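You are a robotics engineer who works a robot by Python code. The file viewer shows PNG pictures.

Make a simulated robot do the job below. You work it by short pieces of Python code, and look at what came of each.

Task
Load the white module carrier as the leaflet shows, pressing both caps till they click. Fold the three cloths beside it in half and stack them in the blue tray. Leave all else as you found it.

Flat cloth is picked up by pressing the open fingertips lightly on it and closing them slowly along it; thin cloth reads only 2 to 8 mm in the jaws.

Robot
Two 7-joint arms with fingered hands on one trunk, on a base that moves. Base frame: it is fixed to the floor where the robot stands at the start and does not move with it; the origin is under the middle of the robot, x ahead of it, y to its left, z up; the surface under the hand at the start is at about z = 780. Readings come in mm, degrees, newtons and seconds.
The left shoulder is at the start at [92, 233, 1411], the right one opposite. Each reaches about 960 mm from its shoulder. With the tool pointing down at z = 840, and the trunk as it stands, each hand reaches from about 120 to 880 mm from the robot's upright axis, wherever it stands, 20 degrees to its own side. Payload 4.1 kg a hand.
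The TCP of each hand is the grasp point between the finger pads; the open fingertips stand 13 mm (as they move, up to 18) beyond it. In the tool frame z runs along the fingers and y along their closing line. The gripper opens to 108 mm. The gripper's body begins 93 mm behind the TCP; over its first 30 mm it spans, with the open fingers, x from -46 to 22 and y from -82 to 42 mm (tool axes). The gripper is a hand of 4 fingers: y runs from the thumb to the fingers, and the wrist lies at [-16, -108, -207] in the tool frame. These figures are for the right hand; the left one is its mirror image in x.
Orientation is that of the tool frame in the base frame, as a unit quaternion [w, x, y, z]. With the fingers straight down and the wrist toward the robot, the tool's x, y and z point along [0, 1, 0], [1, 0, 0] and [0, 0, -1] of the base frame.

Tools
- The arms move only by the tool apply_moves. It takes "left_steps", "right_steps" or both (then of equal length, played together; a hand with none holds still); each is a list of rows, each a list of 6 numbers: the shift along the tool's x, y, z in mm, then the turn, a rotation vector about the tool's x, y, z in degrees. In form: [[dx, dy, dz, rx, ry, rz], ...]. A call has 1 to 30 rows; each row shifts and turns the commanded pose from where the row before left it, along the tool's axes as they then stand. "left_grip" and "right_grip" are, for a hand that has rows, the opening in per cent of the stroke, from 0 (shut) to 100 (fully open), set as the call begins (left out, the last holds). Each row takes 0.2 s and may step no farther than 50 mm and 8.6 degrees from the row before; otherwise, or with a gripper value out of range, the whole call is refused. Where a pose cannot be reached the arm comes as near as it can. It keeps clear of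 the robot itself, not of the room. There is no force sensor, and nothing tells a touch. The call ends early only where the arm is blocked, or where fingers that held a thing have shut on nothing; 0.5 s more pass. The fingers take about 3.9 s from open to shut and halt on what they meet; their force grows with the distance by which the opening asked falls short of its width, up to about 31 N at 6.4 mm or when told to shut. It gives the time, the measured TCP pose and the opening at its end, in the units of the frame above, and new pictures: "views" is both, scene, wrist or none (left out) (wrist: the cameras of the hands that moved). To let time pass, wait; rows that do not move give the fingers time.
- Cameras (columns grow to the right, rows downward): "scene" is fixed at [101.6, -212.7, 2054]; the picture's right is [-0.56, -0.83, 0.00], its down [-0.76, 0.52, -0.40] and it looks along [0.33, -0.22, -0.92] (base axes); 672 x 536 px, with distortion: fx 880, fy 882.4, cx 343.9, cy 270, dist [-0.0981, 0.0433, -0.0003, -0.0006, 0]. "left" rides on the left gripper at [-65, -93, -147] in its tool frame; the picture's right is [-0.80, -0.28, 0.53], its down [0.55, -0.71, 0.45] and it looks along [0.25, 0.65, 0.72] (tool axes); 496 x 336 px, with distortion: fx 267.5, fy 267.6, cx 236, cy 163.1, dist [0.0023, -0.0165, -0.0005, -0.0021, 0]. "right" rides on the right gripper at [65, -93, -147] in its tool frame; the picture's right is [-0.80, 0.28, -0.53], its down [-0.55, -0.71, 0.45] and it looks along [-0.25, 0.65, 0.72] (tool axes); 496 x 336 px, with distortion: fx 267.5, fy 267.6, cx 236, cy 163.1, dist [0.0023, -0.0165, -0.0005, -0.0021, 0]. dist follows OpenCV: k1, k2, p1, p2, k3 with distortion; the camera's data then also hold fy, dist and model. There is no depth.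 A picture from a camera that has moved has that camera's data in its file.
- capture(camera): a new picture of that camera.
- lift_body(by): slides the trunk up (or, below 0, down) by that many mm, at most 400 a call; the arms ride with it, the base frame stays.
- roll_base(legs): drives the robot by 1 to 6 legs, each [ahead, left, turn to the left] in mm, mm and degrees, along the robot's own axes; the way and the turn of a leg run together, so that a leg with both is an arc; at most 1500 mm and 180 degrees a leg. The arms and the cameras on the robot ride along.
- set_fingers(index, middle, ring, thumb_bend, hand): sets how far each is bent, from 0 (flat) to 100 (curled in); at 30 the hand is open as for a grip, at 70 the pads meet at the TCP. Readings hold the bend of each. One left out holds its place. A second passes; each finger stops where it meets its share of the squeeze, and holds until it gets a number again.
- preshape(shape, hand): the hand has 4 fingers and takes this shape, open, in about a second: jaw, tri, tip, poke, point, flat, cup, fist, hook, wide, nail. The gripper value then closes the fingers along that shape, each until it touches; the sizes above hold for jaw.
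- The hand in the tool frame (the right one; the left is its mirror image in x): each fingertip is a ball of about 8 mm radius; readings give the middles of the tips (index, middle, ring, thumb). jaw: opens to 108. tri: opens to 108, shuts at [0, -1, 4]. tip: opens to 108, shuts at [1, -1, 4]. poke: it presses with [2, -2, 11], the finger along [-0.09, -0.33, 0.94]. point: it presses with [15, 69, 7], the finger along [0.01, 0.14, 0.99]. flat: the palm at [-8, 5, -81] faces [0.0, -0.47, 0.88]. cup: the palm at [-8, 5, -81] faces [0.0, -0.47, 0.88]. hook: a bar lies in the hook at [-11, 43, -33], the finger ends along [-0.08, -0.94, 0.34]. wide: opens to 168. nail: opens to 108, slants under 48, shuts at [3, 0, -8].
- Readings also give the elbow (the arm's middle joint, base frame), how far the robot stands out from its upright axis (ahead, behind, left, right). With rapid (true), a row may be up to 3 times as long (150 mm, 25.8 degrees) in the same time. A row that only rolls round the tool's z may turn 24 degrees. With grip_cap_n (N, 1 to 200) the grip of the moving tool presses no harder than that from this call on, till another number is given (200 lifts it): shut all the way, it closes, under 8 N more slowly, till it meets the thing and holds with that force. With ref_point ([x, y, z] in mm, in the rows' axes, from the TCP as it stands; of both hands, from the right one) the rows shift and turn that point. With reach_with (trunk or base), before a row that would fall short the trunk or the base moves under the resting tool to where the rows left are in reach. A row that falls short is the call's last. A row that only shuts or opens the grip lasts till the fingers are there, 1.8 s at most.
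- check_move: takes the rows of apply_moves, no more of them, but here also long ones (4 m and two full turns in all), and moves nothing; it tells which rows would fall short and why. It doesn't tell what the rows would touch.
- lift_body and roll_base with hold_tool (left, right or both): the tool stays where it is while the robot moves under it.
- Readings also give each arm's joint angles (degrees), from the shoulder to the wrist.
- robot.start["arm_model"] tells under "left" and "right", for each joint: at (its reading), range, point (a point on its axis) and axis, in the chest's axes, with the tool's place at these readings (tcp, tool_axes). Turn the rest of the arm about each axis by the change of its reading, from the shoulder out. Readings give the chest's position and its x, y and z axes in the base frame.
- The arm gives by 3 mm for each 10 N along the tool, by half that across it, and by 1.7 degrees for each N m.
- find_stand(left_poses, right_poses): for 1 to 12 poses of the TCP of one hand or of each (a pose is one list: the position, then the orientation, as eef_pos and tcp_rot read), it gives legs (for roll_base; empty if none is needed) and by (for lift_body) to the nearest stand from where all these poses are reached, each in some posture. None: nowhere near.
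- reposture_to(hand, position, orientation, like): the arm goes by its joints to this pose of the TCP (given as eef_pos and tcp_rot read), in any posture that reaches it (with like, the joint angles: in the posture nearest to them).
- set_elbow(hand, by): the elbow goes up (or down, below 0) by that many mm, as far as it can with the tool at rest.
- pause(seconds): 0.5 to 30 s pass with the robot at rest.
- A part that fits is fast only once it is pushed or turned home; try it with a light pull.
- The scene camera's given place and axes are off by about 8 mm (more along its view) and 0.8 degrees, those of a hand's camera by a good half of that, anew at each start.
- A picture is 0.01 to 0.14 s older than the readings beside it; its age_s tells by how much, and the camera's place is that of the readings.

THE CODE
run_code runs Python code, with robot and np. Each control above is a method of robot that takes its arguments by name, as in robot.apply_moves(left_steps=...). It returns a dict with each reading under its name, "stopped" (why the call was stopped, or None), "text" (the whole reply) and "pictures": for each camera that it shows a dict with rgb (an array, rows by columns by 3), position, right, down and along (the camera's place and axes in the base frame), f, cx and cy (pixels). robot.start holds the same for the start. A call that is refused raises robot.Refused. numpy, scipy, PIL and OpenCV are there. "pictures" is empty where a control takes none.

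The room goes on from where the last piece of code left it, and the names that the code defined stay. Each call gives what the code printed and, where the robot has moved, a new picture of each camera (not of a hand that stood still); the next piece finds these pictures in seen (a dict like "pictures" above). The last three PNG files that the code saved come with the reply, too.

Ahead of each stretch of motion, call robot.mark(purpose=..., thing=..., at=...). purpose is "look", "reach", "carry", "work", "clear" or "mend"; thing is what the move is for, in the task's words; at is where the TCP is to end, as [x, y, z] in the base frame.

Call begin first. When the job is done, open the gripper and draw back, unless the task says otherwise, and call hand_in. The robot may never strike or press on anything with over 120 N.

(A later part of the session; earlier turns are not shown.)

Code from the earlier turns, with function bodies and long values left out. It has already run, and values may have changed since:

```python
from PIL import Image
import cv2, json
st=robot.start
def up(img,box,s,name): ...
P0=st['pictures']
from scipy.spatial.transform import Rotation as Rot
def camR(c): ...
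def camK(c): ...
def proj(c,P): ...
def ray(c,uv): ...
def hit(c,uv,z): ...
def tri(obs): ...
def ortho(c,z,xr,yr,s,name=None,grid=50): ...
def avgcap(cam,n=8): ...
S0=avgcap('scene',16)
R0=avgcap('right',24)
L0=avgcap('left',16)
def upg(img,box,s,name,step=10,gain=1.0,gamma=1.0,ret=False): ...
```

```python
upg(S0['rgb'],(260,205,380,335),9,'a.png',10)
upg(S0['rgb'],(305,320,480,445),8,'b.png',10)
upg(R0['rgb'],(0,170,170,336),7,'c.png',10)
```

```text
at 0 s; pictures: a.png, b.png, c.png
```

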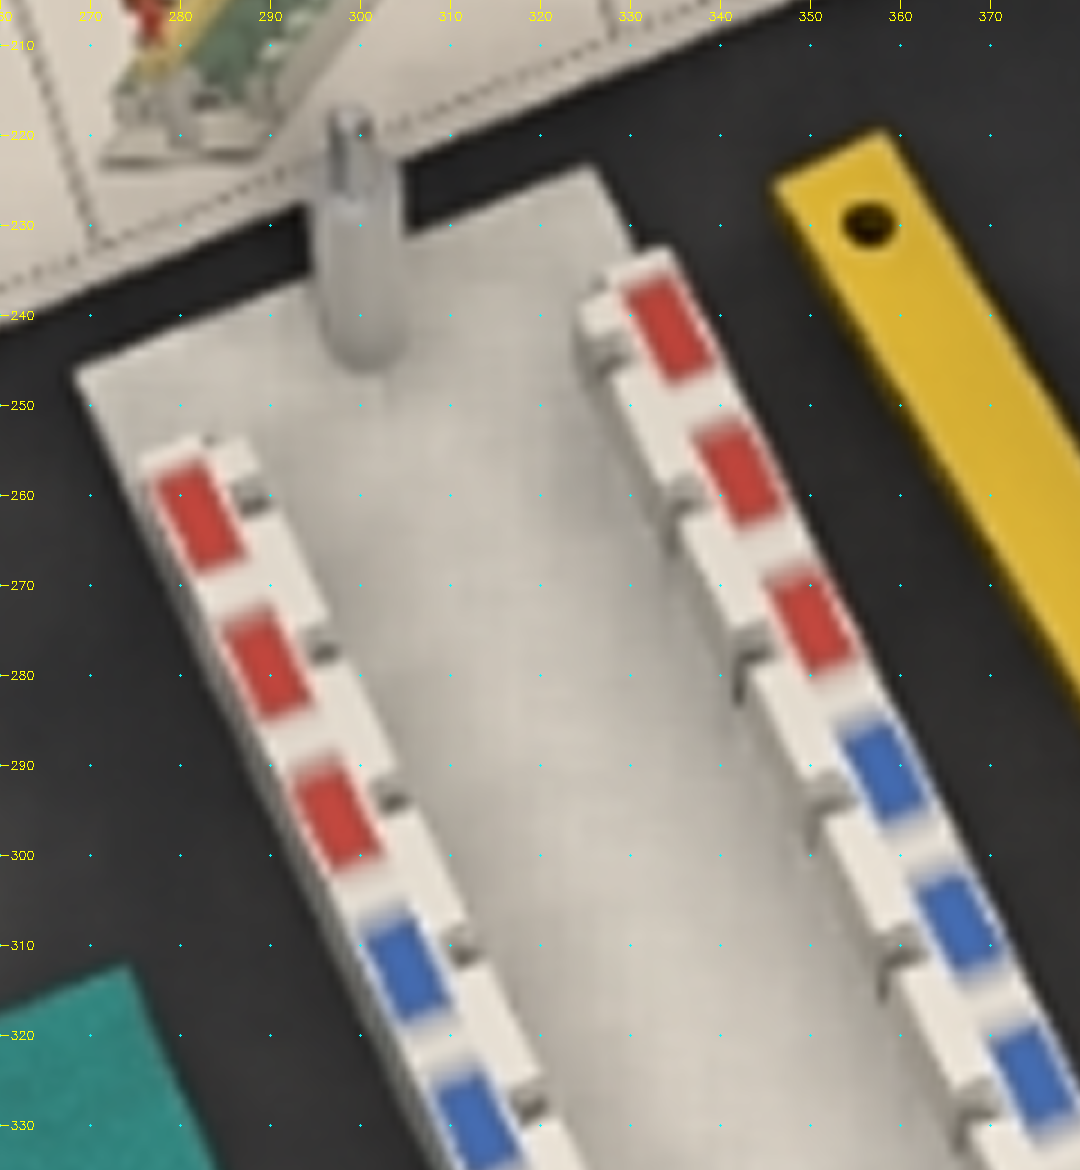

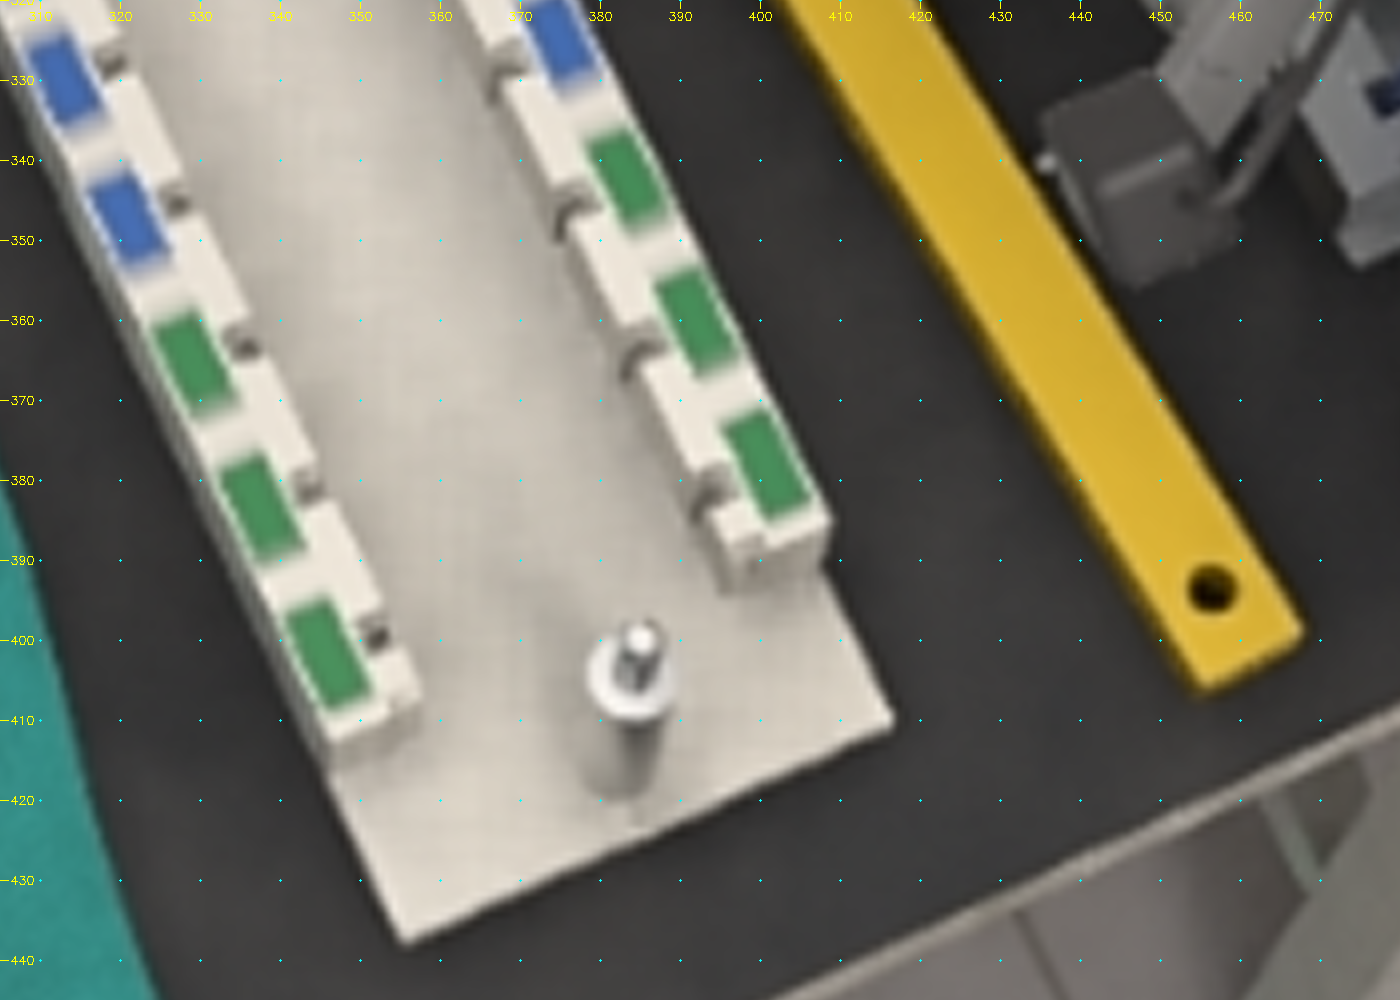

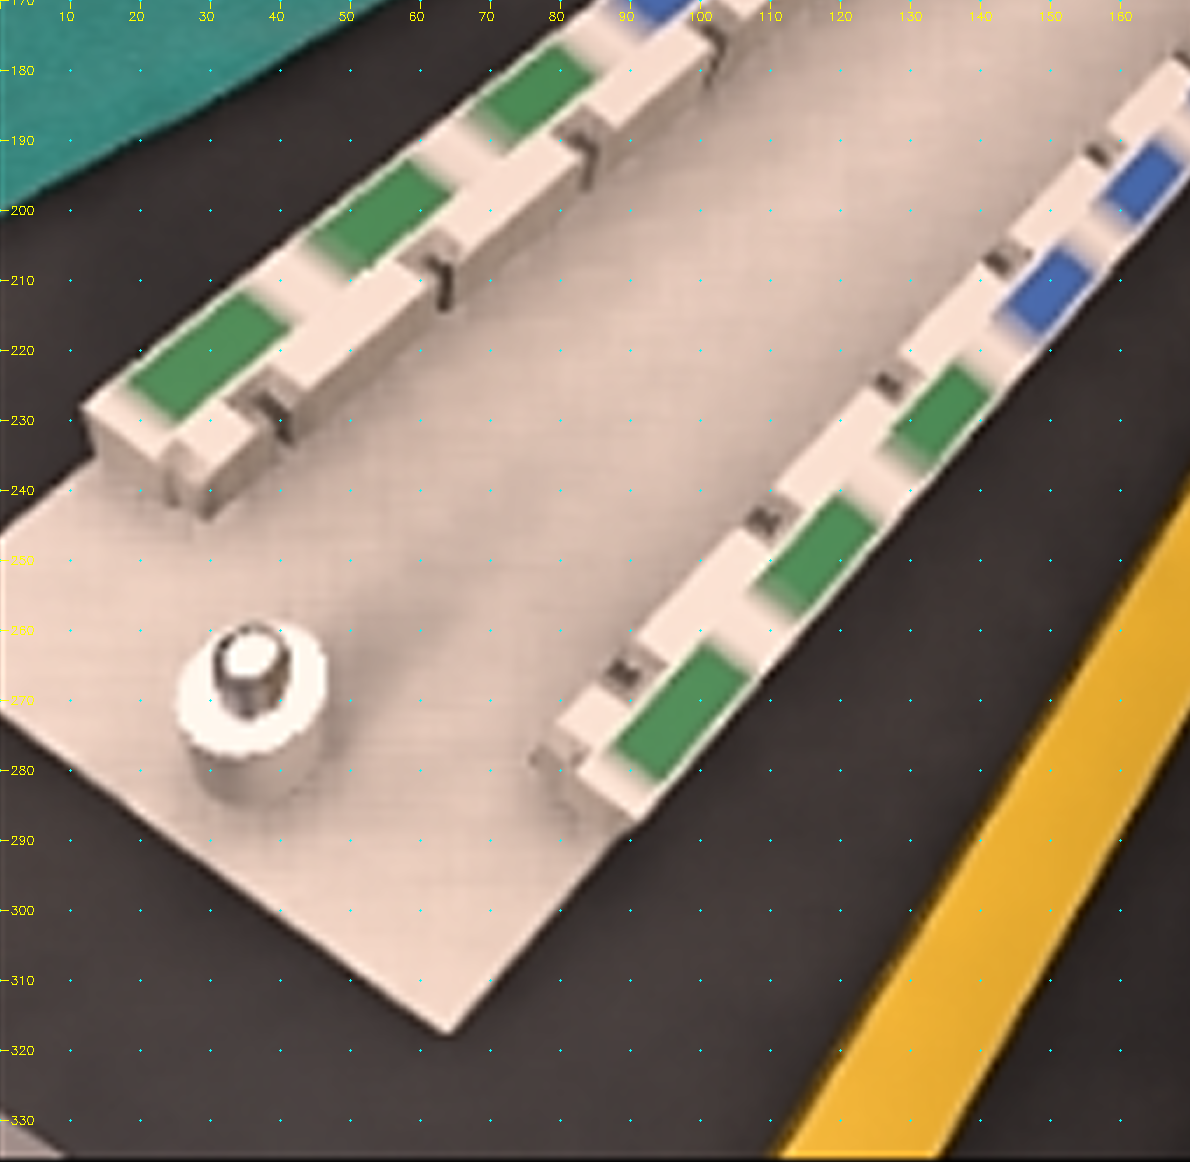

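```python
from scipy import ndimage as ndi
from scipy.optimize import least_squares
def blobs(c,minA=12):
    im=np.asarray(c['rgb']).astype(float)
    r,g,b=im[...,0],im[...,1],im[...,2]
    out=[]
    for nm,m in (('r',(r>1.9*g)&(r>1.9*b)&(r>110)&(g<1.5*b)),('b',(b>1.5*r)&(b>1.25*g)&(b>100)),('g',(g>1.35*r)&(g>1.25*b)&(g>80))):
        lab,n=ndi.label(m)
        for i in range(1,n+1):
            mm=lab==i
            if minA<=mm.sum()<1500:
                ys,xs=np.nonzero(mm); out.append((nm,xs.mean(),ys.mean(),mm.sum()))
    return out
def refine_label(c,uv,col,poly):
    # colour-weighted centroid inside a polygon
    im=np.asarray(c['rgb']).astype(float)
    m=np.zeros(im.shape[:2],np.uint8); cv2.fillConvexPoly(m,np.round(poly*16).astype(np.int32),1,shift=4)
    ch={'r':1,'b':0,'g':0}[col]
    v=im[...,ch]; ys,xs=np.nonzero(m)
    if len(ys)<10: return None
    r,g,b=im[ys,xs].T
    chroma={'r':(r-(g+b)/2),'b':b-r,'g':g-r}[col]
    lo,hi=np.percentile(chroma,25),np.percentile(chroma,95)
    w=np.clip((chroma-lo)/(hi-lo),0,1); w=np.clip((w-0.25)/0.5,0,1)
    return np.array([(w*xs).sum()/w.sum(),(w*ys).sum()/w.sum()])
for c in (S0,R0):
    print([ (b[0],round(b[1],1),round(b[2],1),int(b[3])) for b in blobs(c)])
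upg(R0['rgb'],(90,50,270,200),7,'a.png',10)
upg(L0['rgb'],(300,0,496,336),4,'b.png',20)
upg(S0['rgb'],(30,140,290,400),5,'c.png',20)
```

```text
[('r', np.float64(275.4), np.float64(120.6), 22), ('r', np.float64(272.3), np.float64(125.4), 16), ('r', np.float64(334.3), np.float64(241.5), 47), ('r', np.float64(342.3), np.float64(257.8), 43), ('r', np.float64(282.2), np.float64(262.6), 48), ('r', np.float64(350.2), np.float64(274.2), 42), ('r', np.float64(289.7), np.float64(279.3), 44), ('r', np.float64(297.4), np.float64(296.0), 46), ('b', np.float64(358.3), np.float64(290.6), 53), ('b', np.float64(366.6), np.float64(307.5), 53), ('b', np.float64(305.0), np.float64(312.7), 53), ('b', np.float64(374.7), np.float64(324.6), 55), ('b', np.float64(312.9), np.float64(330.1), 58), ('b', np.float64(320.9), np.float64(347.2), 57), ('g', np.float64(383.4), np.float64(342.0), 54), ('g', np.float64(391.9), np.float64(359.8), 62), ('g', np.float64(329.0), np.float64(365.1), 60), ('g', np.float64(400.9), np.float64(377.9), 64), ('g', np.float64(337.3), np.float64(383.3), 60), ('g', np.float64(345.9), np.float64(401.8), 68)]
[('r', np.float64(272.0), np.float64(48.8), 35), ('r', np.float64(165.7), np.float64(111.9), 44), ('r', np.float64(154.4), np.float64(121.0), 45), ('r', np.float64(141.8), np.float64(131.0), 51), ('r', np.float64(205.6), np.float64(147.6), 40), ('r', np.float64(196.7), np.float64(157.8), 43), ('r', np.float64(186.7), np.float64(169.5), 46), ('r', np.float64(268.4), np.float64(306.6), 25), ('b', np.float64(170.0), np.float64(4.6), 137), ('b', np.float64(128.0), np.float64(141.9), 54), ('b', np.float64(112.7), np.float64(154.2), 62), ('b', np.float64(95.8), np.float64(167.6), 77), ('b', np.float64(175.7), np.float64(182.1), 48), ('b', np.float64(163.4), np.float64(196.0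), 56), ('b', np.float64(149.8), np.float64(211.6), 71), ('g', np.float64(76.5), np.float64(183.1), 90), ('g', np.float64(55.0), np.float64(200.5), 115), ('g', np.float64(29.8), np.float64(220.8), 161), ('g', np.float64(134.6), np.float64(229.0), 81), ('g', np.float64(117.3), np.float64(248.7), 103), ('g', np.float64(97.3), np.float64(271.9), 139)]
at 0 s; pictures: a.png, b.png, c.png
```

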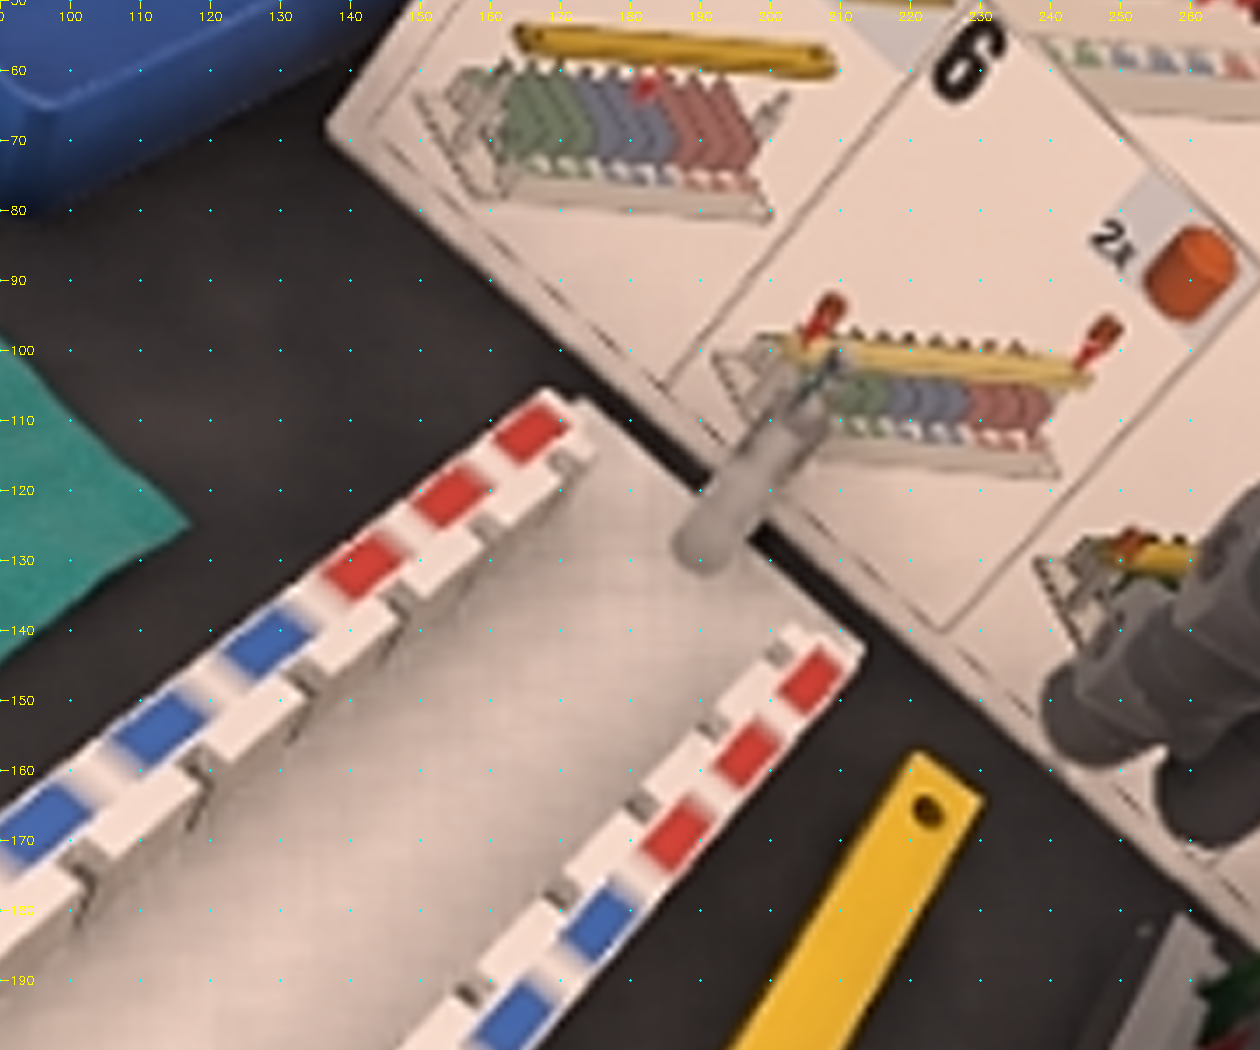

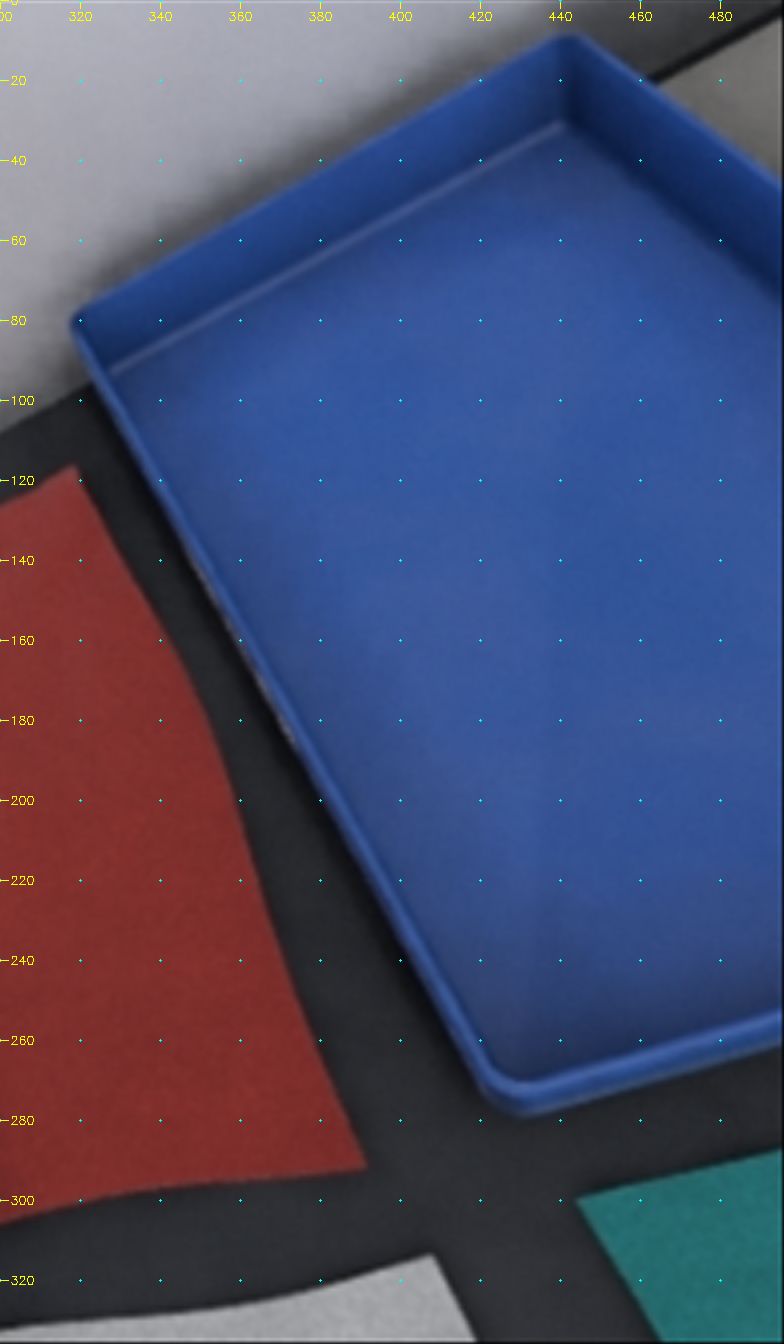

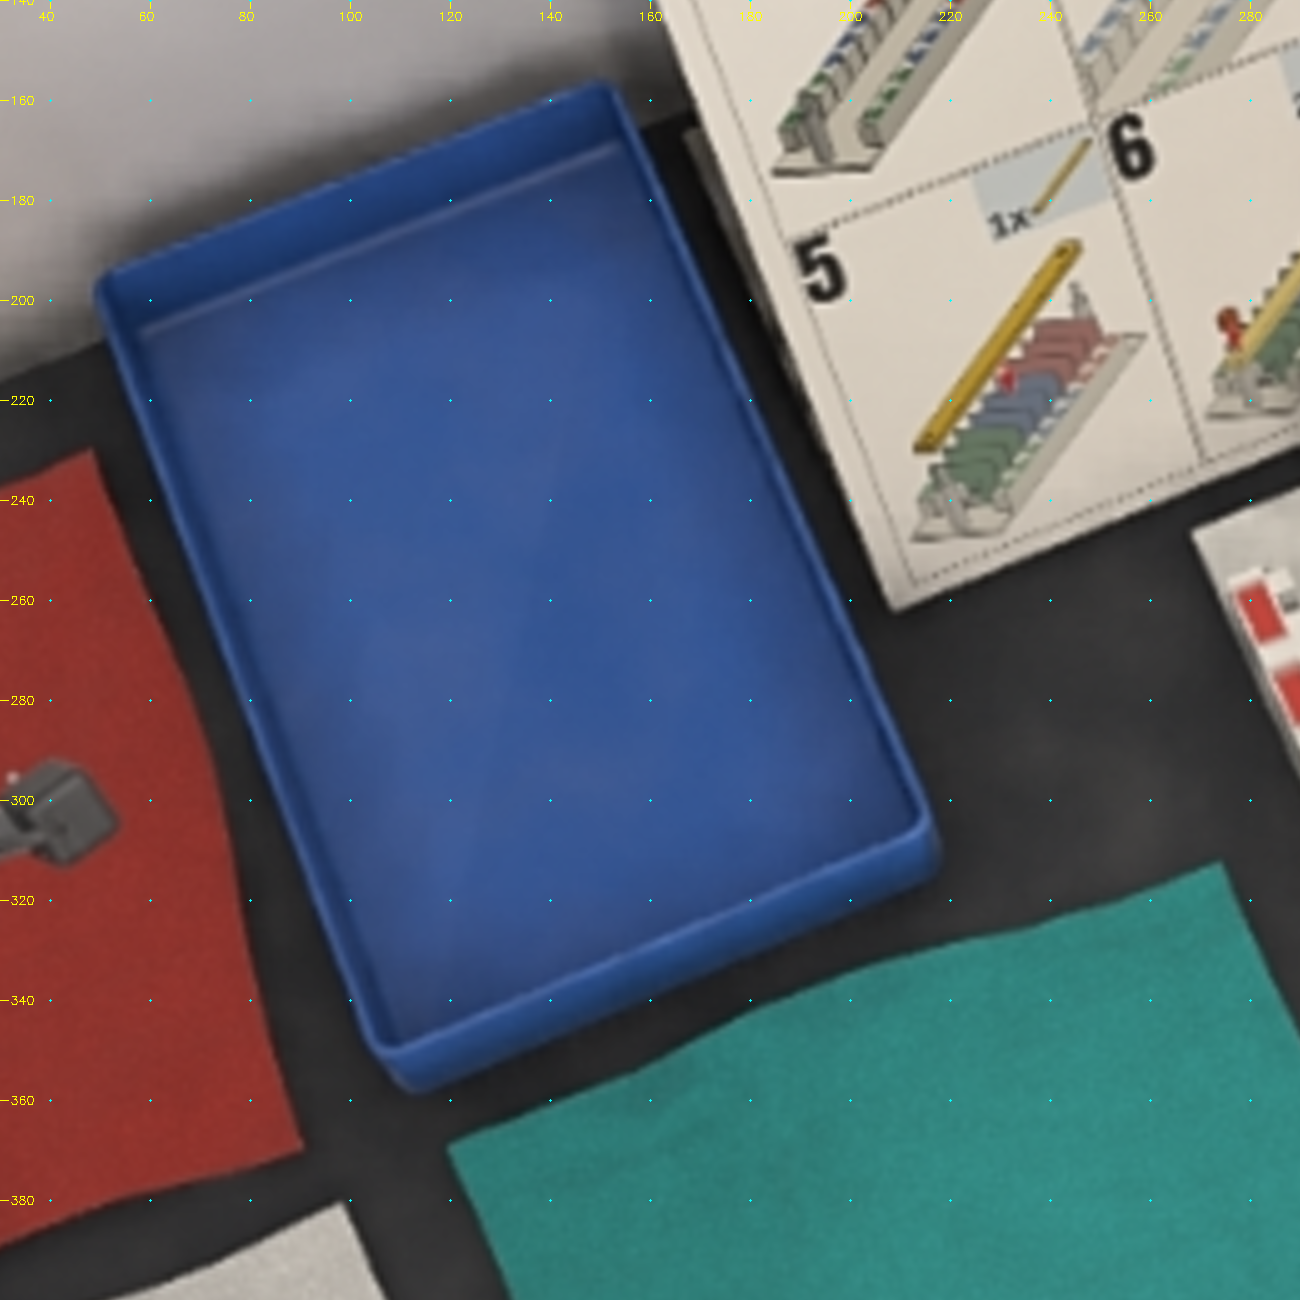

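```python
def q2R(q): return Rot.from_quat([q[1],q[2],q[3],q[0]]).as_matrix()
def R2q(R):
    x,y,z,w=Rot.from_matrix(R).as_quat(); return [w,x,y,z]
def corr(c,p):
    R=camR(c); d=dict(c)
    R2=Rot.from_rotvec(np.radians(p[3:6])).as_matrix()@R
    d['position']=np.asarray(c['position'],float)+R.T@np.asarray(p[:3]); d['right'],d['down'],d['along']=R2
    return d
def tips_w(r,h):
    return np.array(r[h+'_eef_pos'])+np.array(r[h+'_fingertips'])@q2R(r[h+'_tcp_rot']).T
V={'S0':('scene',S0),'R0':('right',R0),'L0':('left',L0)}
OBS=[]  # (view, point, uv, sigma)
def addlabels(v,left,right,sg=0.3):
    for i,uv in enumerate(left):
        if uv is not None: OBS.append((v,('lab',i,1),np.array(uv),sg))
    for i,uv in enumerate(right):
        if uv is not None: OBS.append((v,('lab',i,-1),np.array(uv),sg))
addlabels('S0',[(282.2,262.6),(289.7,279.3),(297.4,296),(305,312.7),(312.9,330.1),(320.9,347.2),(329,365.1),(337.3,383.3),(345.9,401.8)],
 [(334.3,241.5),(342.3,257.8),(350.2,274.2),(358.3,290.6),(366.6,307.5),(374.7,324.6),(383.4,342),(391.9,359.8),(400.9,377.9)])
addlabels('R0',[(165.7,111.9),(154.4,121),(141.8,131),(128,141.9),(112.7,154.2),(95.8,167.6),(76.5,183.1),(55,200.5),(29.8,220.8)],
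 [(205.6,147.6),(196.7,157.8),(186.7,169.5),(175.7,182.1),(163.4,196),(149.8,211.6),(134.6,229),(117.3,248.7),(97.3,271.9)])
def add(name,sg=0.5,**kw):
    for v,uv in kw.items(): OBS.append((v,name,np.array(uv,float),sg))
add('t_tealFR',S0=(274.4,312.2),R0=(117.3,124.8))
add('t_tealFL',S0=(119.3,368.8),L0=(443.8,299.5))
add('t_whiteFR',S0=(98.6,380.2),L0=(408.3,313.2))
add('t_redNR',S0=(91,369.8),L0=(392,292))
add('t_redFR',S0=(48.6,229.5),L0=(319,115.8))
add('holeF',S0=(356.5,229.9),R0=(222.6,165.8))
add('barFR',S0=(358.2,219.2),R0=(230.6,164))
add('barFL',S0=(345.8,225),R0=(221,157.2))
add('baseNR',S0=(417,410.3),R0=(63.8,318))
add('baseFL',S0=(268,246.2),R0=(173,106.8),sg=0.8)
add('pinN',S0=(385,399.8),R0=(35.8,263.8))
add('shN',S0=(384,404.3),R0=(36,268.3))
add('pinF',S0=(298.8,218.2),R0=(210,101),sg=1.0)
add('leafBL',S0=(208.6,262.3),R0=(136.3,68.5),sg=0.8)
add('leafcap',S0=(303.5,152),R0=(260,89),sg=0.6)
add('leaf56',S0=(270.8,232.3),R0=(185.2,105.3),sg=0.6)
add('leaf67',S0=(328.7,209.3),R0=(224.5,140.2),sg=0.6)
add('leafTR',S0=(415.5,-2),R0=(422.5,100),sg=5)
add('trayNL',S0=(107,349.5),L0=(426,273),sg=1.5)
add('trayFL',S0=(50,196.5),L0=(319,80),sg=1.5)
add('trayFR',S0=(151,157.3),L0=(442.5,9.5),sg=1.5)
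add('trayNR',S0=(214.5,305.5),R0=(96.5,65),sg=1.5)
KNOWN={}
CAM={'scene':np.zeros(6),'right':np.zeros(6),'left':np.zeros(6)}
PAR=dict(cx=480.,cy=-480.,yaw=-9.3,pitch=30.,hw=43.,zl=805.,zt=780.)
PTS={}; VP={}
def labpos(i,s,P=None):
    P=P or PAR
    a=np.radians(P['yaw']); u=np.array([np.cos(a),np.sin(a),0]); v=np.array([-np.sin(a),np.cos(a),0])
    return np.array([P['cx'],P['cy'],P['zl']])+u*(4-i)*P['pitch']+v*s*P['hw']
def cam(v):
    t,c=V[v]; return corr(c,CAM[t]+VP.get(v,0))
def BA(verbose=True):
    names=sorted({o[1] for o in OBS if isinstance(o[1],str) and o[1] not in KNOWN})
    for n in names:
        if n not in PTS:
            ob=[(cam(o[0]),o[2]) for o in OBS if o[1]==n]
            PTS[n]=tri(ob)[0] if len(ob)>1 else hit(ob[0][0],ob[0][1],780)
    pk=list(PAR); hv=[v for v in V if V[v][0]!='scene']
    x0=np.concatenate([CAM['scene'],CAM['right'],CAM['left'],[PAR[k] for k in pk]]+[VP.get(v,np.zeros(6)) for v in hv]+[PTS[n] for n in names])
    def unp(x):
        C={'scene':x[:6],'right':x[6:12],'left':x[12:18]}; P=dict(zip(pk,x[18:18+len(pk)])); o=18+len(pk)
        vp={v:x[o+6*i:o+6*i+6] for i,v in enumerate(hv)}; o+=6*len(hv)
        return C,P,vp,{n:x[o+3*i:o+3*i+3] for i,n in enumerate(names)}
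    byv={v:[o for o in OBS if o[0]==v] for v in V}
    def res(x,show=False):
        C,P,vp,pt=unp(x); r=[]
        for v,os_ in byv.items():
            if not os_: continue
            c=corr(V[v][1],C[V[v][0]]+vp.get(v,0))
            X=np.array([labpos(o[1][1],o[1][2],P) if not isinstance(o[1],str) else (KNOWN[o[1]] if o[1] in KNOWN else pt[o[1]]) for o in os_])
            e=proj(c,X)-np.array([o[2] for o in os_])
            r.append((e/np.array([o[3] for o in os_])[:,None]).ravel())
            if show:
                print(v,'rms',np.sqrt((e**2).mean()).round(2),[(o[1],ee.round(1).tolist()) for o,ee in zip(os_,e) if np.abs(ee).max()>2*o[3]])
        r.append(C['scene']/np.array([5,5,8,.5,.5,.5]))
        for h in('right','left'): r.append(C[h]/np.array([2.8,2.8,4,.28,.28,.28]))
        for v in hv: r.append(vp[v]/np.array([.4,.4,.4,.08,.08,.08]))
        r.append([(pt[n][2]-P['zt']-1.5)/1.0 for n in names if n.startswith('t_')]); r.append([(P['zt']-780)/3])
        for f in EXTRA: r.append(f(P,pt))
        return np.concatenate(r)
    s=least_squares(res,x0,loss='soft_l1',f_scale=2.0,x_scale='jac')
    C,P,vp,pt=unp(s.x); CAM.update(C); PAR.update(P); VP.update(vp); PTS.update(pt)
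    if verbose:
        res(s.x,True); cov=np.linalg.pinv(s.jac.T@s.jac); sd=np.sqrt(np.diag(cov))
        print(CAM); print('sd',sd[:18]); print({k:(round(float(PAR[k]),2),round(float(sd[18+i]),2)) for i,k in enumerate(pk)})
EXTRA=[]
BA()
for n in PTS: print(n,PTS[n])
print(proj(cam('R0'),tips_w(st,'right')),proj(cam('L0'),tips_w(st,'left')),proj(cam('S0'),tips_w(st,'left')),proj(cam('S0'),tips_w(st,'right')))
upg(R0['rgb'],(180,100,340,336),5,'a.png',10,gamma=0.7)
upg(L0['rgb'],(140,100,300,336),5,'b.png',10,gamma=0.7)
```

```text
S0 rms 0.2 []
R0 rms 0.16 []
L0 rms 0.21 []
{'scene': array([ 6.83, -1.01,  0.88, -0.32, -0.43,  0.44]), 'right': array([-1.08, -1.07, -2.02,  0.14, -0.08, -0.23]), 'left': array([ 0.1 , -0.36,  2.23,  0.1 ,  0.07,  0.1 ])}
sd [4.96 4.19 6.04 0.2  0.22 0.22 2.3  2.3  2.81 0.19 0.19 0.21 2.39 2.36 2.71 0.25 0.26 0.24]
{'cx': (478.85, 2.78), 'cy': (-481.97, 2.45), 'yaw': (-9.76, 0.21), 'pitch': (30.02, 0.18), 'hw': (44.03, 0.27), 'zl': (814.09, 3.08), 'zt': (780.04, 2.5)}
barFL [ 614.84 -584.41  787.08]
barFR [ 610.84 -605.69  791.01]
baseFL [ 653.39 -461.17  784.27]
baseNR [ 305.1  -502.78  784.9 ]
holeF [ 596.8  -592.93  790.41]
leaf56 [ 669.46 -477.09  789.76]
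leaf67 [ 651.08 -575.32  792.9 ]
leafBL [ 682.95 -368.41  781.34]
leafTR [ 759.19 -801.41 1046.78]
leafcap [ 711.26 -569.79  892.19]
pinF [ 630.02 -507.73  868.88]
pinN [ 327.93 -455.9   869.08]
shN [ 327.99 -455.8   845.13]
t_redFR [ 877.7  -181.04  781.63]
t_redNR [ 628.82 -129.81  781.44]
t_tealFL [ 606.08 -166.31  781.55]
t_tealFR [ 553.69 -410.67  781.44]
t_whiteFR [ 607.51 -132.09  781.64]
trayFL [ 909.46 -209.94  814.45]
trayFR [ 879.91 -380.39  817.36]
trayNL [ 627.26 -165.3   818.05]
trayNR [ 601.78 -336.5   815.09]
[[245.88 154.08]
 [264.27 165.12]
 [282.58 174.44]
 [215.16 319.45]] [[225.82 150.97]
 [208.21 163.89]
 [188.61 172.24]
 [257.52 318.57]] [[-11.39 277.45]
 [-24.03 284.8 ]
 [-37.29 289.82]
 [ 15.78 355.01]] [[396.62 263.29]
 [407.99 254.92]
 [419.18 246.98]
 [463.1  329.14]]
at 0 s; pictures: a.png, b.png
```

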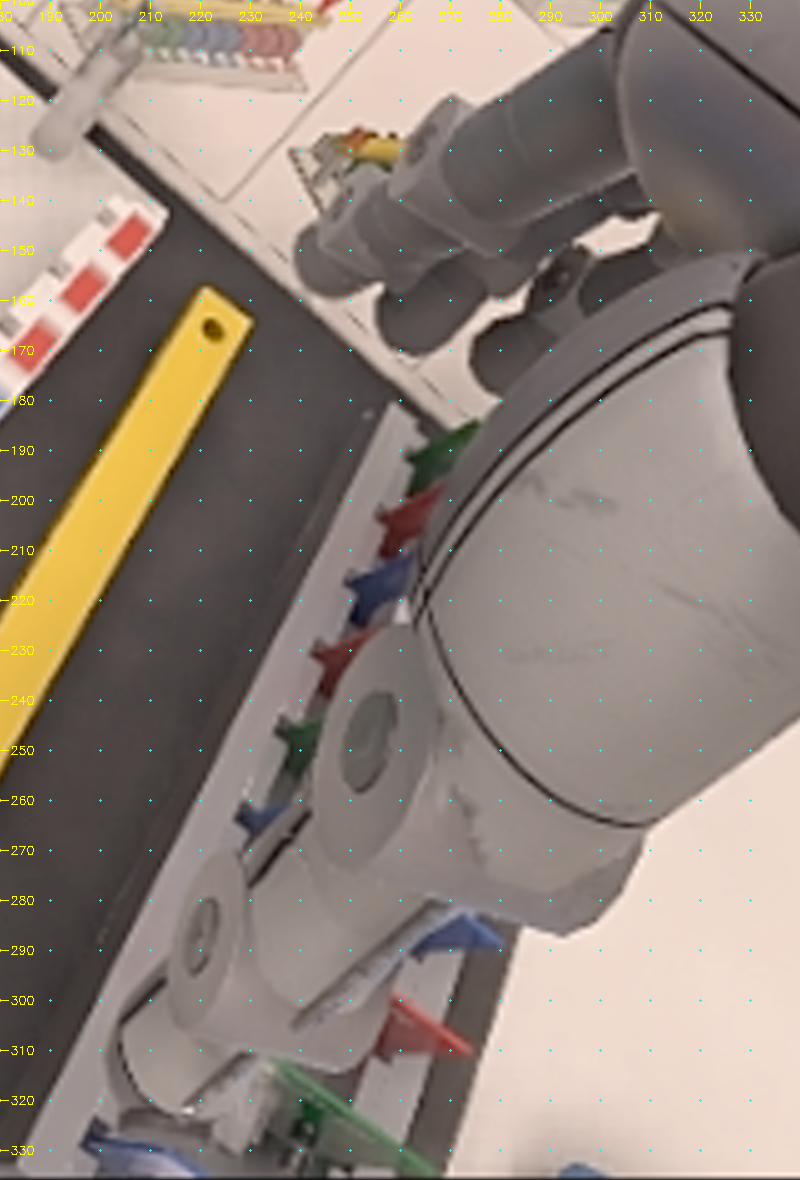

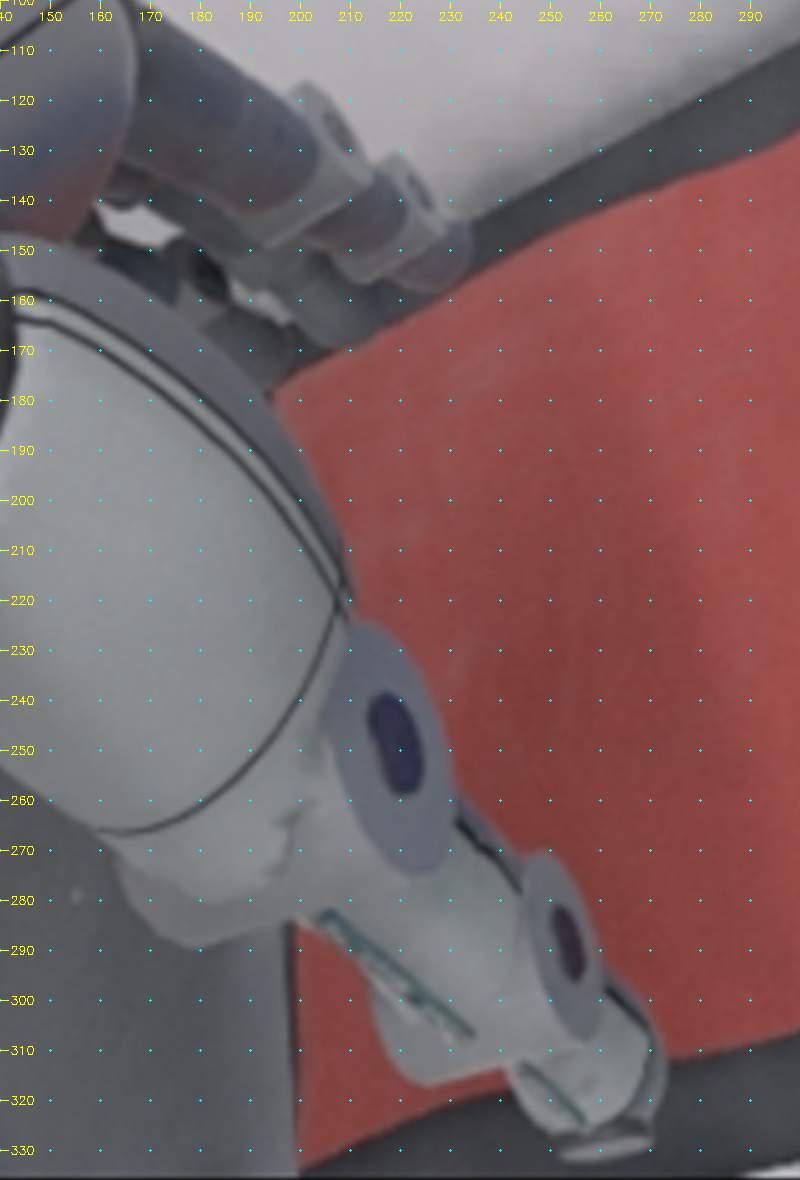

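```python
cS=cam('S0'); cR=cam('R0')
for z in (835,843,850):
    print(z)
    print(hit(cS,[(445,177),(454.5,192.5),(463.8,208),(473.8,223.5),(483,239.8),(406,194.3),(415,209.5)],z))
    print(hit(cR,[(280.5,288.5),(274,310),(198,326.5)],z))
print(hit(cS,[(474.8,353.3),(520,332)],785), hit(cS,[(391,199.5)],805),hit(cR,[(258.5,180.5)],805), tri([(cS,(391,199.5)),(cR,(258.5,180.5))]))
print(hit(cS,[(491.5,372.5),(532.8,362.6)],800))
upg(S0['rgb'],(385,170,490,255),13,'a.png',5,gamma=0.6)
upg(R0['rgb'],(180,270,300,336),11,'b.png',5,gamma=0.6)
```

```text
835
[[ 578.67 -749.73  835.  ]
 [ 547.92 -745.59  835.  ]
 [ 517.82 -741.28  835.  ]
 [ 487.59 -737.96  835.  ]
 [ 457.4  -732.85  835.  ]
 [ 587.6  -679.72  835.  ]
 [ 557.96 -675.83  835.  ]]
[[ 429.68 -733.52  835.  ]
 [ 398.81 -729.09  835.  ]
 [ 343.13 -630.3   835.  ]]
843
[[ 575.52 -746.24  843.  ]
 [ 544.97 -742.13  843.  ]
 [ 515.07 -737.85  843.  ]
 [ 485.03 -734.55  843.  ]
 [ 455.05 -729.47  843.  ]
 [ 584.39 -676.7   843.  ]
 [ 554.95 -672.83  843.  ]]
[[ 426.22 -727.43  843.  ]
 [ 396.11 -723.11  843.  ]
 [ 341.82 -626.77  843.  ]]
850
[[ 572.76 -743.19  850.  ]
 [ 542.39 -739.11  850.  ]
 [ 512.66 -734.85  850.  ]
 [ 482.8  -731.57  850.  ]
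 [ 452.99 -726.52  850.  ]
 [ 581.58 -674.05  850.  ]
 [ 552.31 -670.21  850.  ]]
[[ 423.2  -722.1   850.  ]
 [ 393.76 -717.88  850.  ]
 [ 340.67 -623.68  850.  ]]
[[ 327.62 -627.44  785.  ]
 [ 315.98 -706.22  785.  ]] [[ 605.26 -665.42  805.  ]] [[ 603.74 -664.18  805.  ]] (array([ 606.68, -666.23,  801.67]), [array([-0.2,  0.1]), array([0.2, 0.1])])
[[ 287.08 -625.28  800.  ]
 [ 264.45 -686.41  800.  ]]
at 0 s; pictures: a.png, b.png
```

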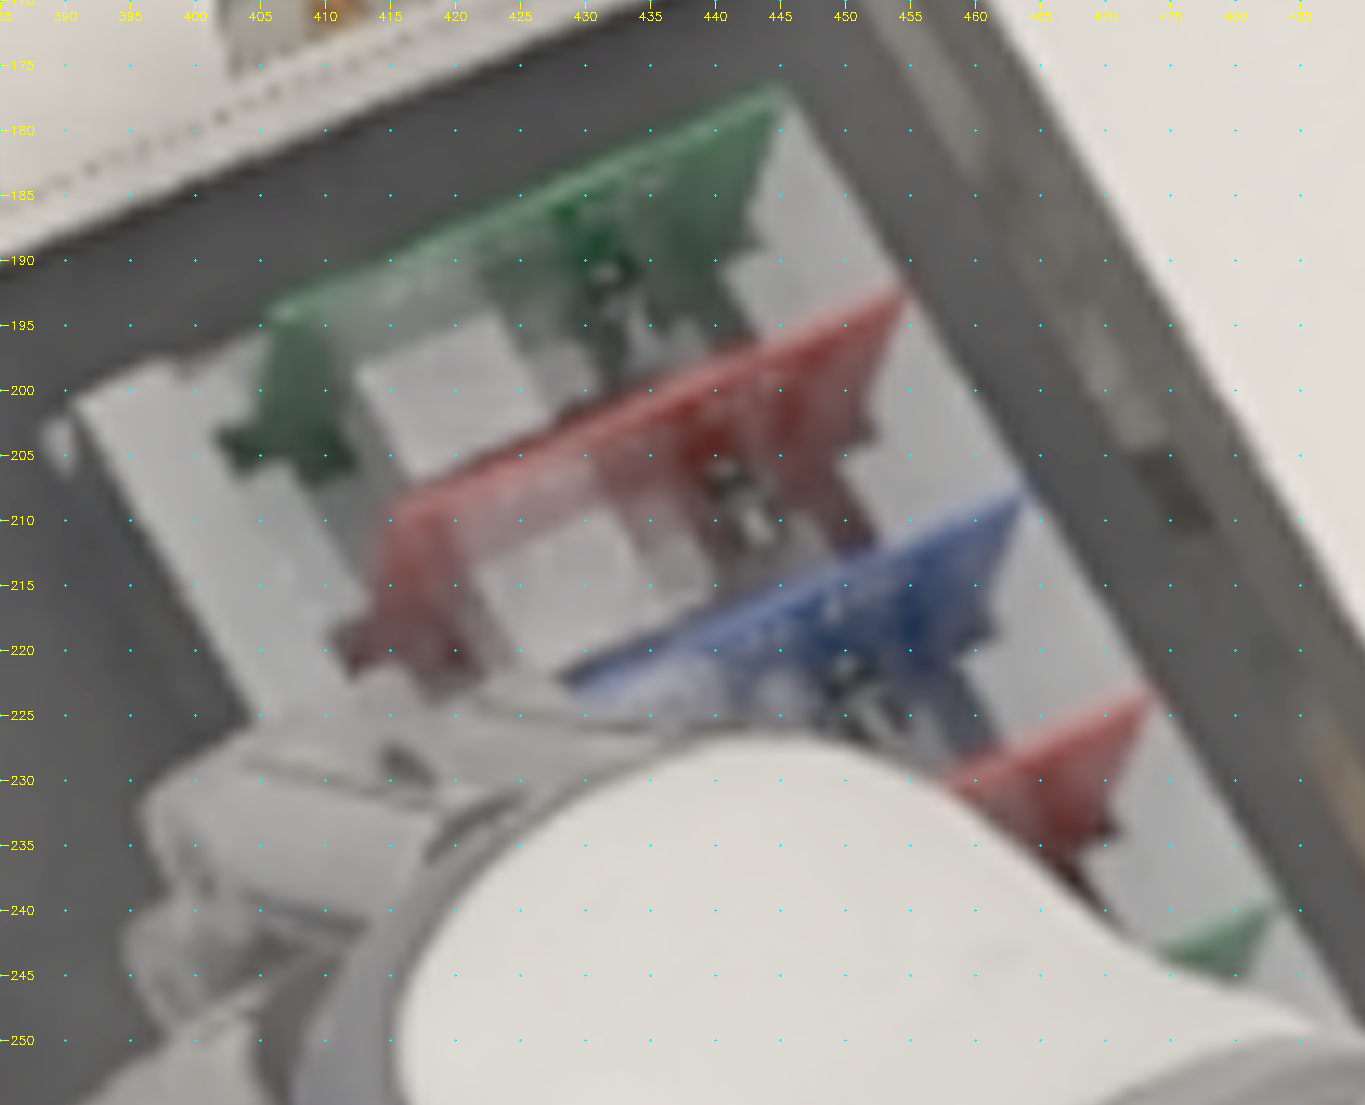

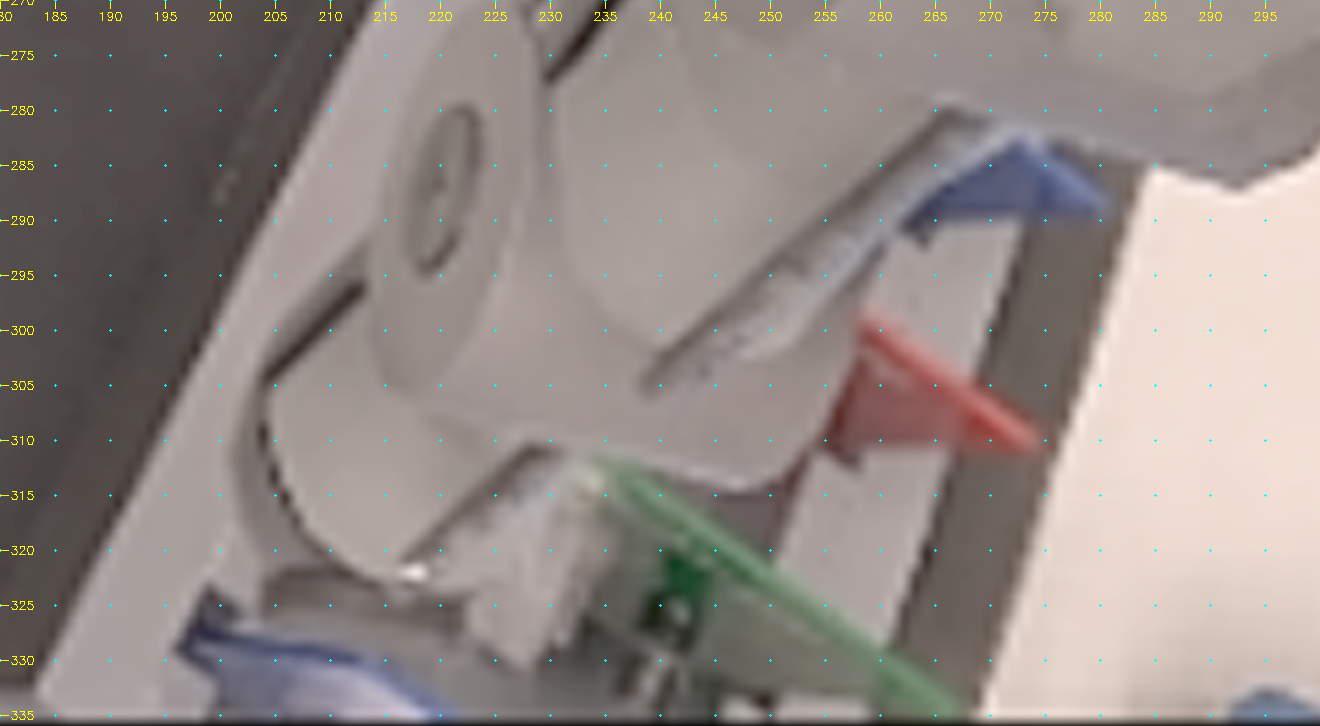

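```python
Rdown=np.array([[0,1,0],[1,0,0],[0,0,-1.]]).T
def Rz(a): return Rot.from_euler('z',a,degrees=True).as_matrix()
def Ryaw(a,pitch=0,roll=0): return Rz(a)@Rdown@Rot.from_euler('x',pitch,degrees=True).as_matrix()@Rot.from_euler('y',roll,degrees=True).as_matrix()
CMD={h:[np.array(st[h+'_eef_pos'],float),q2R(st[h+'_tcp_rot'])] for h in('left','right')}
LAST=st
def rows_from(poses,p0,R0_):
    rows=[];p,R=p0,R0_
    for q,Q in poses:
        rows.append([float(v) for v in np.r_[R.T@(np.asarray(q)-p),np.degrees(Rot.from_matrix(R.T@Q).as_rotvec())]]); p,R=np.asarray(q),Q
    return rows
def chk(h,poses):
    r=robot.check_move(**{h+'_steps':rows_from(poses,*CMD[h])}); return r['text']
def planehit(c,uv,p,n):
    d=ray(c,uv); t=((np.asarray(p)-c['position'])@n)/(d@n); return c['position']+d*t[:,None]
def card(i): return np.array([580-29.8*i,-711.5+4.1*i,843.])
u8=Rz(-8)@[1,0,0]
print('can',(planehit(cS,[(412.3,198.3),(422.8,194)],card(0)-u8,u8)-card(0))@Rz(-8),(planehit(cS,[(421.6,214),(432,209.3)],card(1)-u8,u8)-card(1))@Rz(-8))
Rt=q2R(st['right_tcp_rot']); pt_=np.array(st['right_eef_pos'])
print('index joints',(planehit(cR,[(264.5,126),(248.5,141)],pt_+Rt@[18,0,0],Rt[:,0])-pt_)@Rt)
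print('thumb joints',(planehit(cR,[(253.7,248.5),(220.3,287)],pt_+Rt@[5,0,0],Rt[:,0])-pt_)@Rt)
for i in (0,1,8): print(i,chk('right',[(card(i)+[0,0,-5],Ryaw(-8))]))
for i in (0,8): print(i,chk('right',[((labpos(i,0)+[0,0,22]),Ryaw(-9.8))]))
P_=[list(card(0)+[0,0,-5])+R2q(Ryaw(-8)),list(card(8)+[0,0,-5])+R2q(Ryaw(-8)),[264,-686,790]+R2q(Ryaw(-8)),[630,-508,860]+R2q(Ryaw(-8)),[328,-456,860]+R2q(Ryaw(-8))]
print(robot.find_stand(right_poses=[[float(v) for v in p] for p in P_])['text'])
```

```text
can [[ -1.    22.13 -22.68]
 [ -1.     3.1  -23.49]] [[ -1.    21.18 -25.11]
 [ -1.     2.56 -24.5 ]]
index joints [[ 18.    56.87 -33.9 ]
 [ 18.    55.84 -13.94]]
thumb joints [[  5.   -34.71 -40.5 ]
 [  5.   -50.9  -17.48]]
0 every row is in reach
right fingertips at the last pose, as now bent (base frame): [[640.0, -710.0, 837.0], [638.0, -729.0, 837.0], [636.0, -747.0, 841.0], [517.0, -709.0, 839.0]]
1 every row is in reach
right fingertips at the last pose, as now bent (base frame): [[610.0, -706.0, 837.0], [609.0, -725.0, 837.0], [606.0, -743.0, 841.0], [487.0, -705.0, 839.0]]
8 every row is in reach
right fingertips at the last pose, as now bent (base frame): [[402.0, -678.0, 837.0], [400.0, -696.0, 837.0], [397.0, -714.0, 841.0], [278.0, -677.0, 839.0]]
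0 every row is in reach
right fingertips at the last pose, as now bent (base frame): [[657.0, -503.0, 835.0], [655.0, -522.0, 835.0], [652.0, -539.0, 839.0], [534.0, -498.0, 837.0]]
8 every row is in reach
right fingertips at the last pose, as now bent (base frame): [[420.0, -462.0, 835.0], [418.0, -481.0, 835.0], [415.0, -499.0, 839.0], [297.0, -458.0, 836.0]]
legs: [[75.0, -75.0, 0.0]]
by: -100.0
at 0 s; pictures: scene
```

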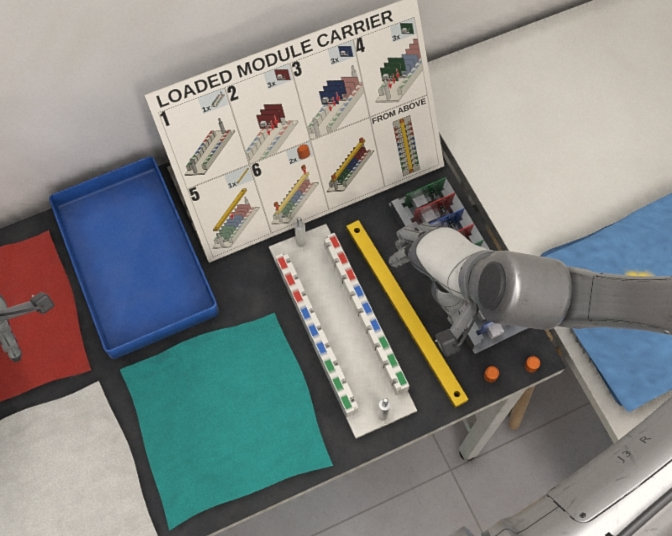

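```python
AM=st['arm_model']
def fk(h,q,full=False):
    m=AM[h]; T=np.eye(3); t=np.zeros(3); pts=[]
    for i in range(7):
        a=np.array(m['axis'][i]); a=a/np.linalg.norm(a); p=np.array(m['point'][i]); pts.append(T@p+t)
        Ri=Rot.from_rotvec(a*np.radians(q[i]-m['at'][i])).as_matrix()
        t=t+T@(p-Ri@p); T=T@Ri
    P=T@np.array(m['tcp'])+t; R=T@np.array(m['tool_axes']).T
    return (P,R,np.array(pts+[P])) if full else (P,R)
def ik(h,p,R,chest,q0,head=0,w=0.02):
    Rc=Rz(head); pc=Rc.T@(np.asarray(p)-chest); Rr=Rc.T@R; rg=np.array(AM[h]['range'])
    def f(q):
        P,Q=fk(h,q); return np.r_[P-pc,3*np.degrees(Rot.from_matrix(Q.T@Rr).as_rotvec()),w*(q-q0)]
    s=least_squares(f,np.clip(q0,rg[:,0]+1,rg[:,1]-1),bounds=(rg[:,0],rg[:,1])); return s.x,np.linalg.norm(s.fun[:6]),fk(h,s.x,True)[2]@Rc.T+chest
ch=np.array(st['chest position']); qr=np.array(st['right_joint angles'])
for dz in (0,-100,-150):
    print(dz)
    for p in (card(0)+[0,0,-5],card(1)+[0,0,-5],card(8),labpos(0,0)+[0,0,22],labpos(8,0)+[0,0,22],[264,-686,790]):
        q,e,pts=ik('right',p,Ryaw(-8),ch+[0,0,dz],qr); print(np.round(p),q.round(),round(e,1),pts[3].round())
```

```text
0
[ 580. -712.  838.] [ 19.  52. -16.  48.  70. -36. -18.] 0.1 [ 213. -526. 1175.]
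[ 550. -707.  838.] [ 13.  58. -25.  59.  72. -30.  -8.] 0.1 [ 171. -553. 1191.]
[ 342. -679.  843.] [-25.  70. -20.  73. -47.  11. 119.] 0.0 [ -13. -591. 1258.]
[ 597. -502.  836.] [ 30.  66. -77.  81.  12. -23.  88.] 0.1 [ 226. -564. 1251.]
[ 361. -462.  836.] [-11.  75. -54. 109. -21. -34. 104.] 0.0 [  43. -602. 1266.]
[ 264 -686  790] [-31.  57. -10.  67. -44.  16. 101.] 0.0 [ -66. -550. 1206.]
-100
[ 580. -712.  838.] [ 15.  67. -25.  69.  71. -37.   2.] 0.1 [ 169. -582. 1144.]
[ 550. -707.  838.] [ 10.  73. -31.  76.  72. -30.  10.] 0.1 [ 142. -599. 1174.]
[ 342. -679.  843.] [-38.  83. -11.  86. -44.   9. 128.] 0.0 [ -18. -613. 1260.]
[ 597. -502.  836.] [ 26.  75. -62.  98.  28. -35.  70.] 0.1 [ 195. -591. 1193.]
[ 361. -462.  836.] [-16.  88. -47. 124. -14. -38. 103.] 0.0 [  46. -621. 1257.]
[ 264 -686  790] [-44.  70.  -4.  83. -44.  13. 114.] 0.0 [ -86. -583. 1203.]
-150
[ 580. -712.  838.] [ 13.  72. -23.  75.  72. -40.   6.] 0.1 [ 157. -595. 1123.]
[ 550. -707.  838.] [  8.  78. -27.  82.  72. -34.  12.] 0.1 [ 130. -609. 1152.]
[ 342. -679.  843.] [-50.  88.   1.  91. -42.   9. 130.] 0.0 [ -21. -614. 1257.]
[ 597. -502.  836.] [ 25.  78. -54. 104.  35. -40.  65.] 0.1 [ 184. -600. 1164.]
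[ 361. -462.  836.] [-21.  96. -40. 130. -11. -37. 106.] 0.0 [  51. -622. 1262.]
[ 264 -686  790] [-53.  75.   3.  88. -44.  12. 118.] 0.0 [ -91. -590. 1201.]
at 0 s; pictures: none, as the robot has not moved
```

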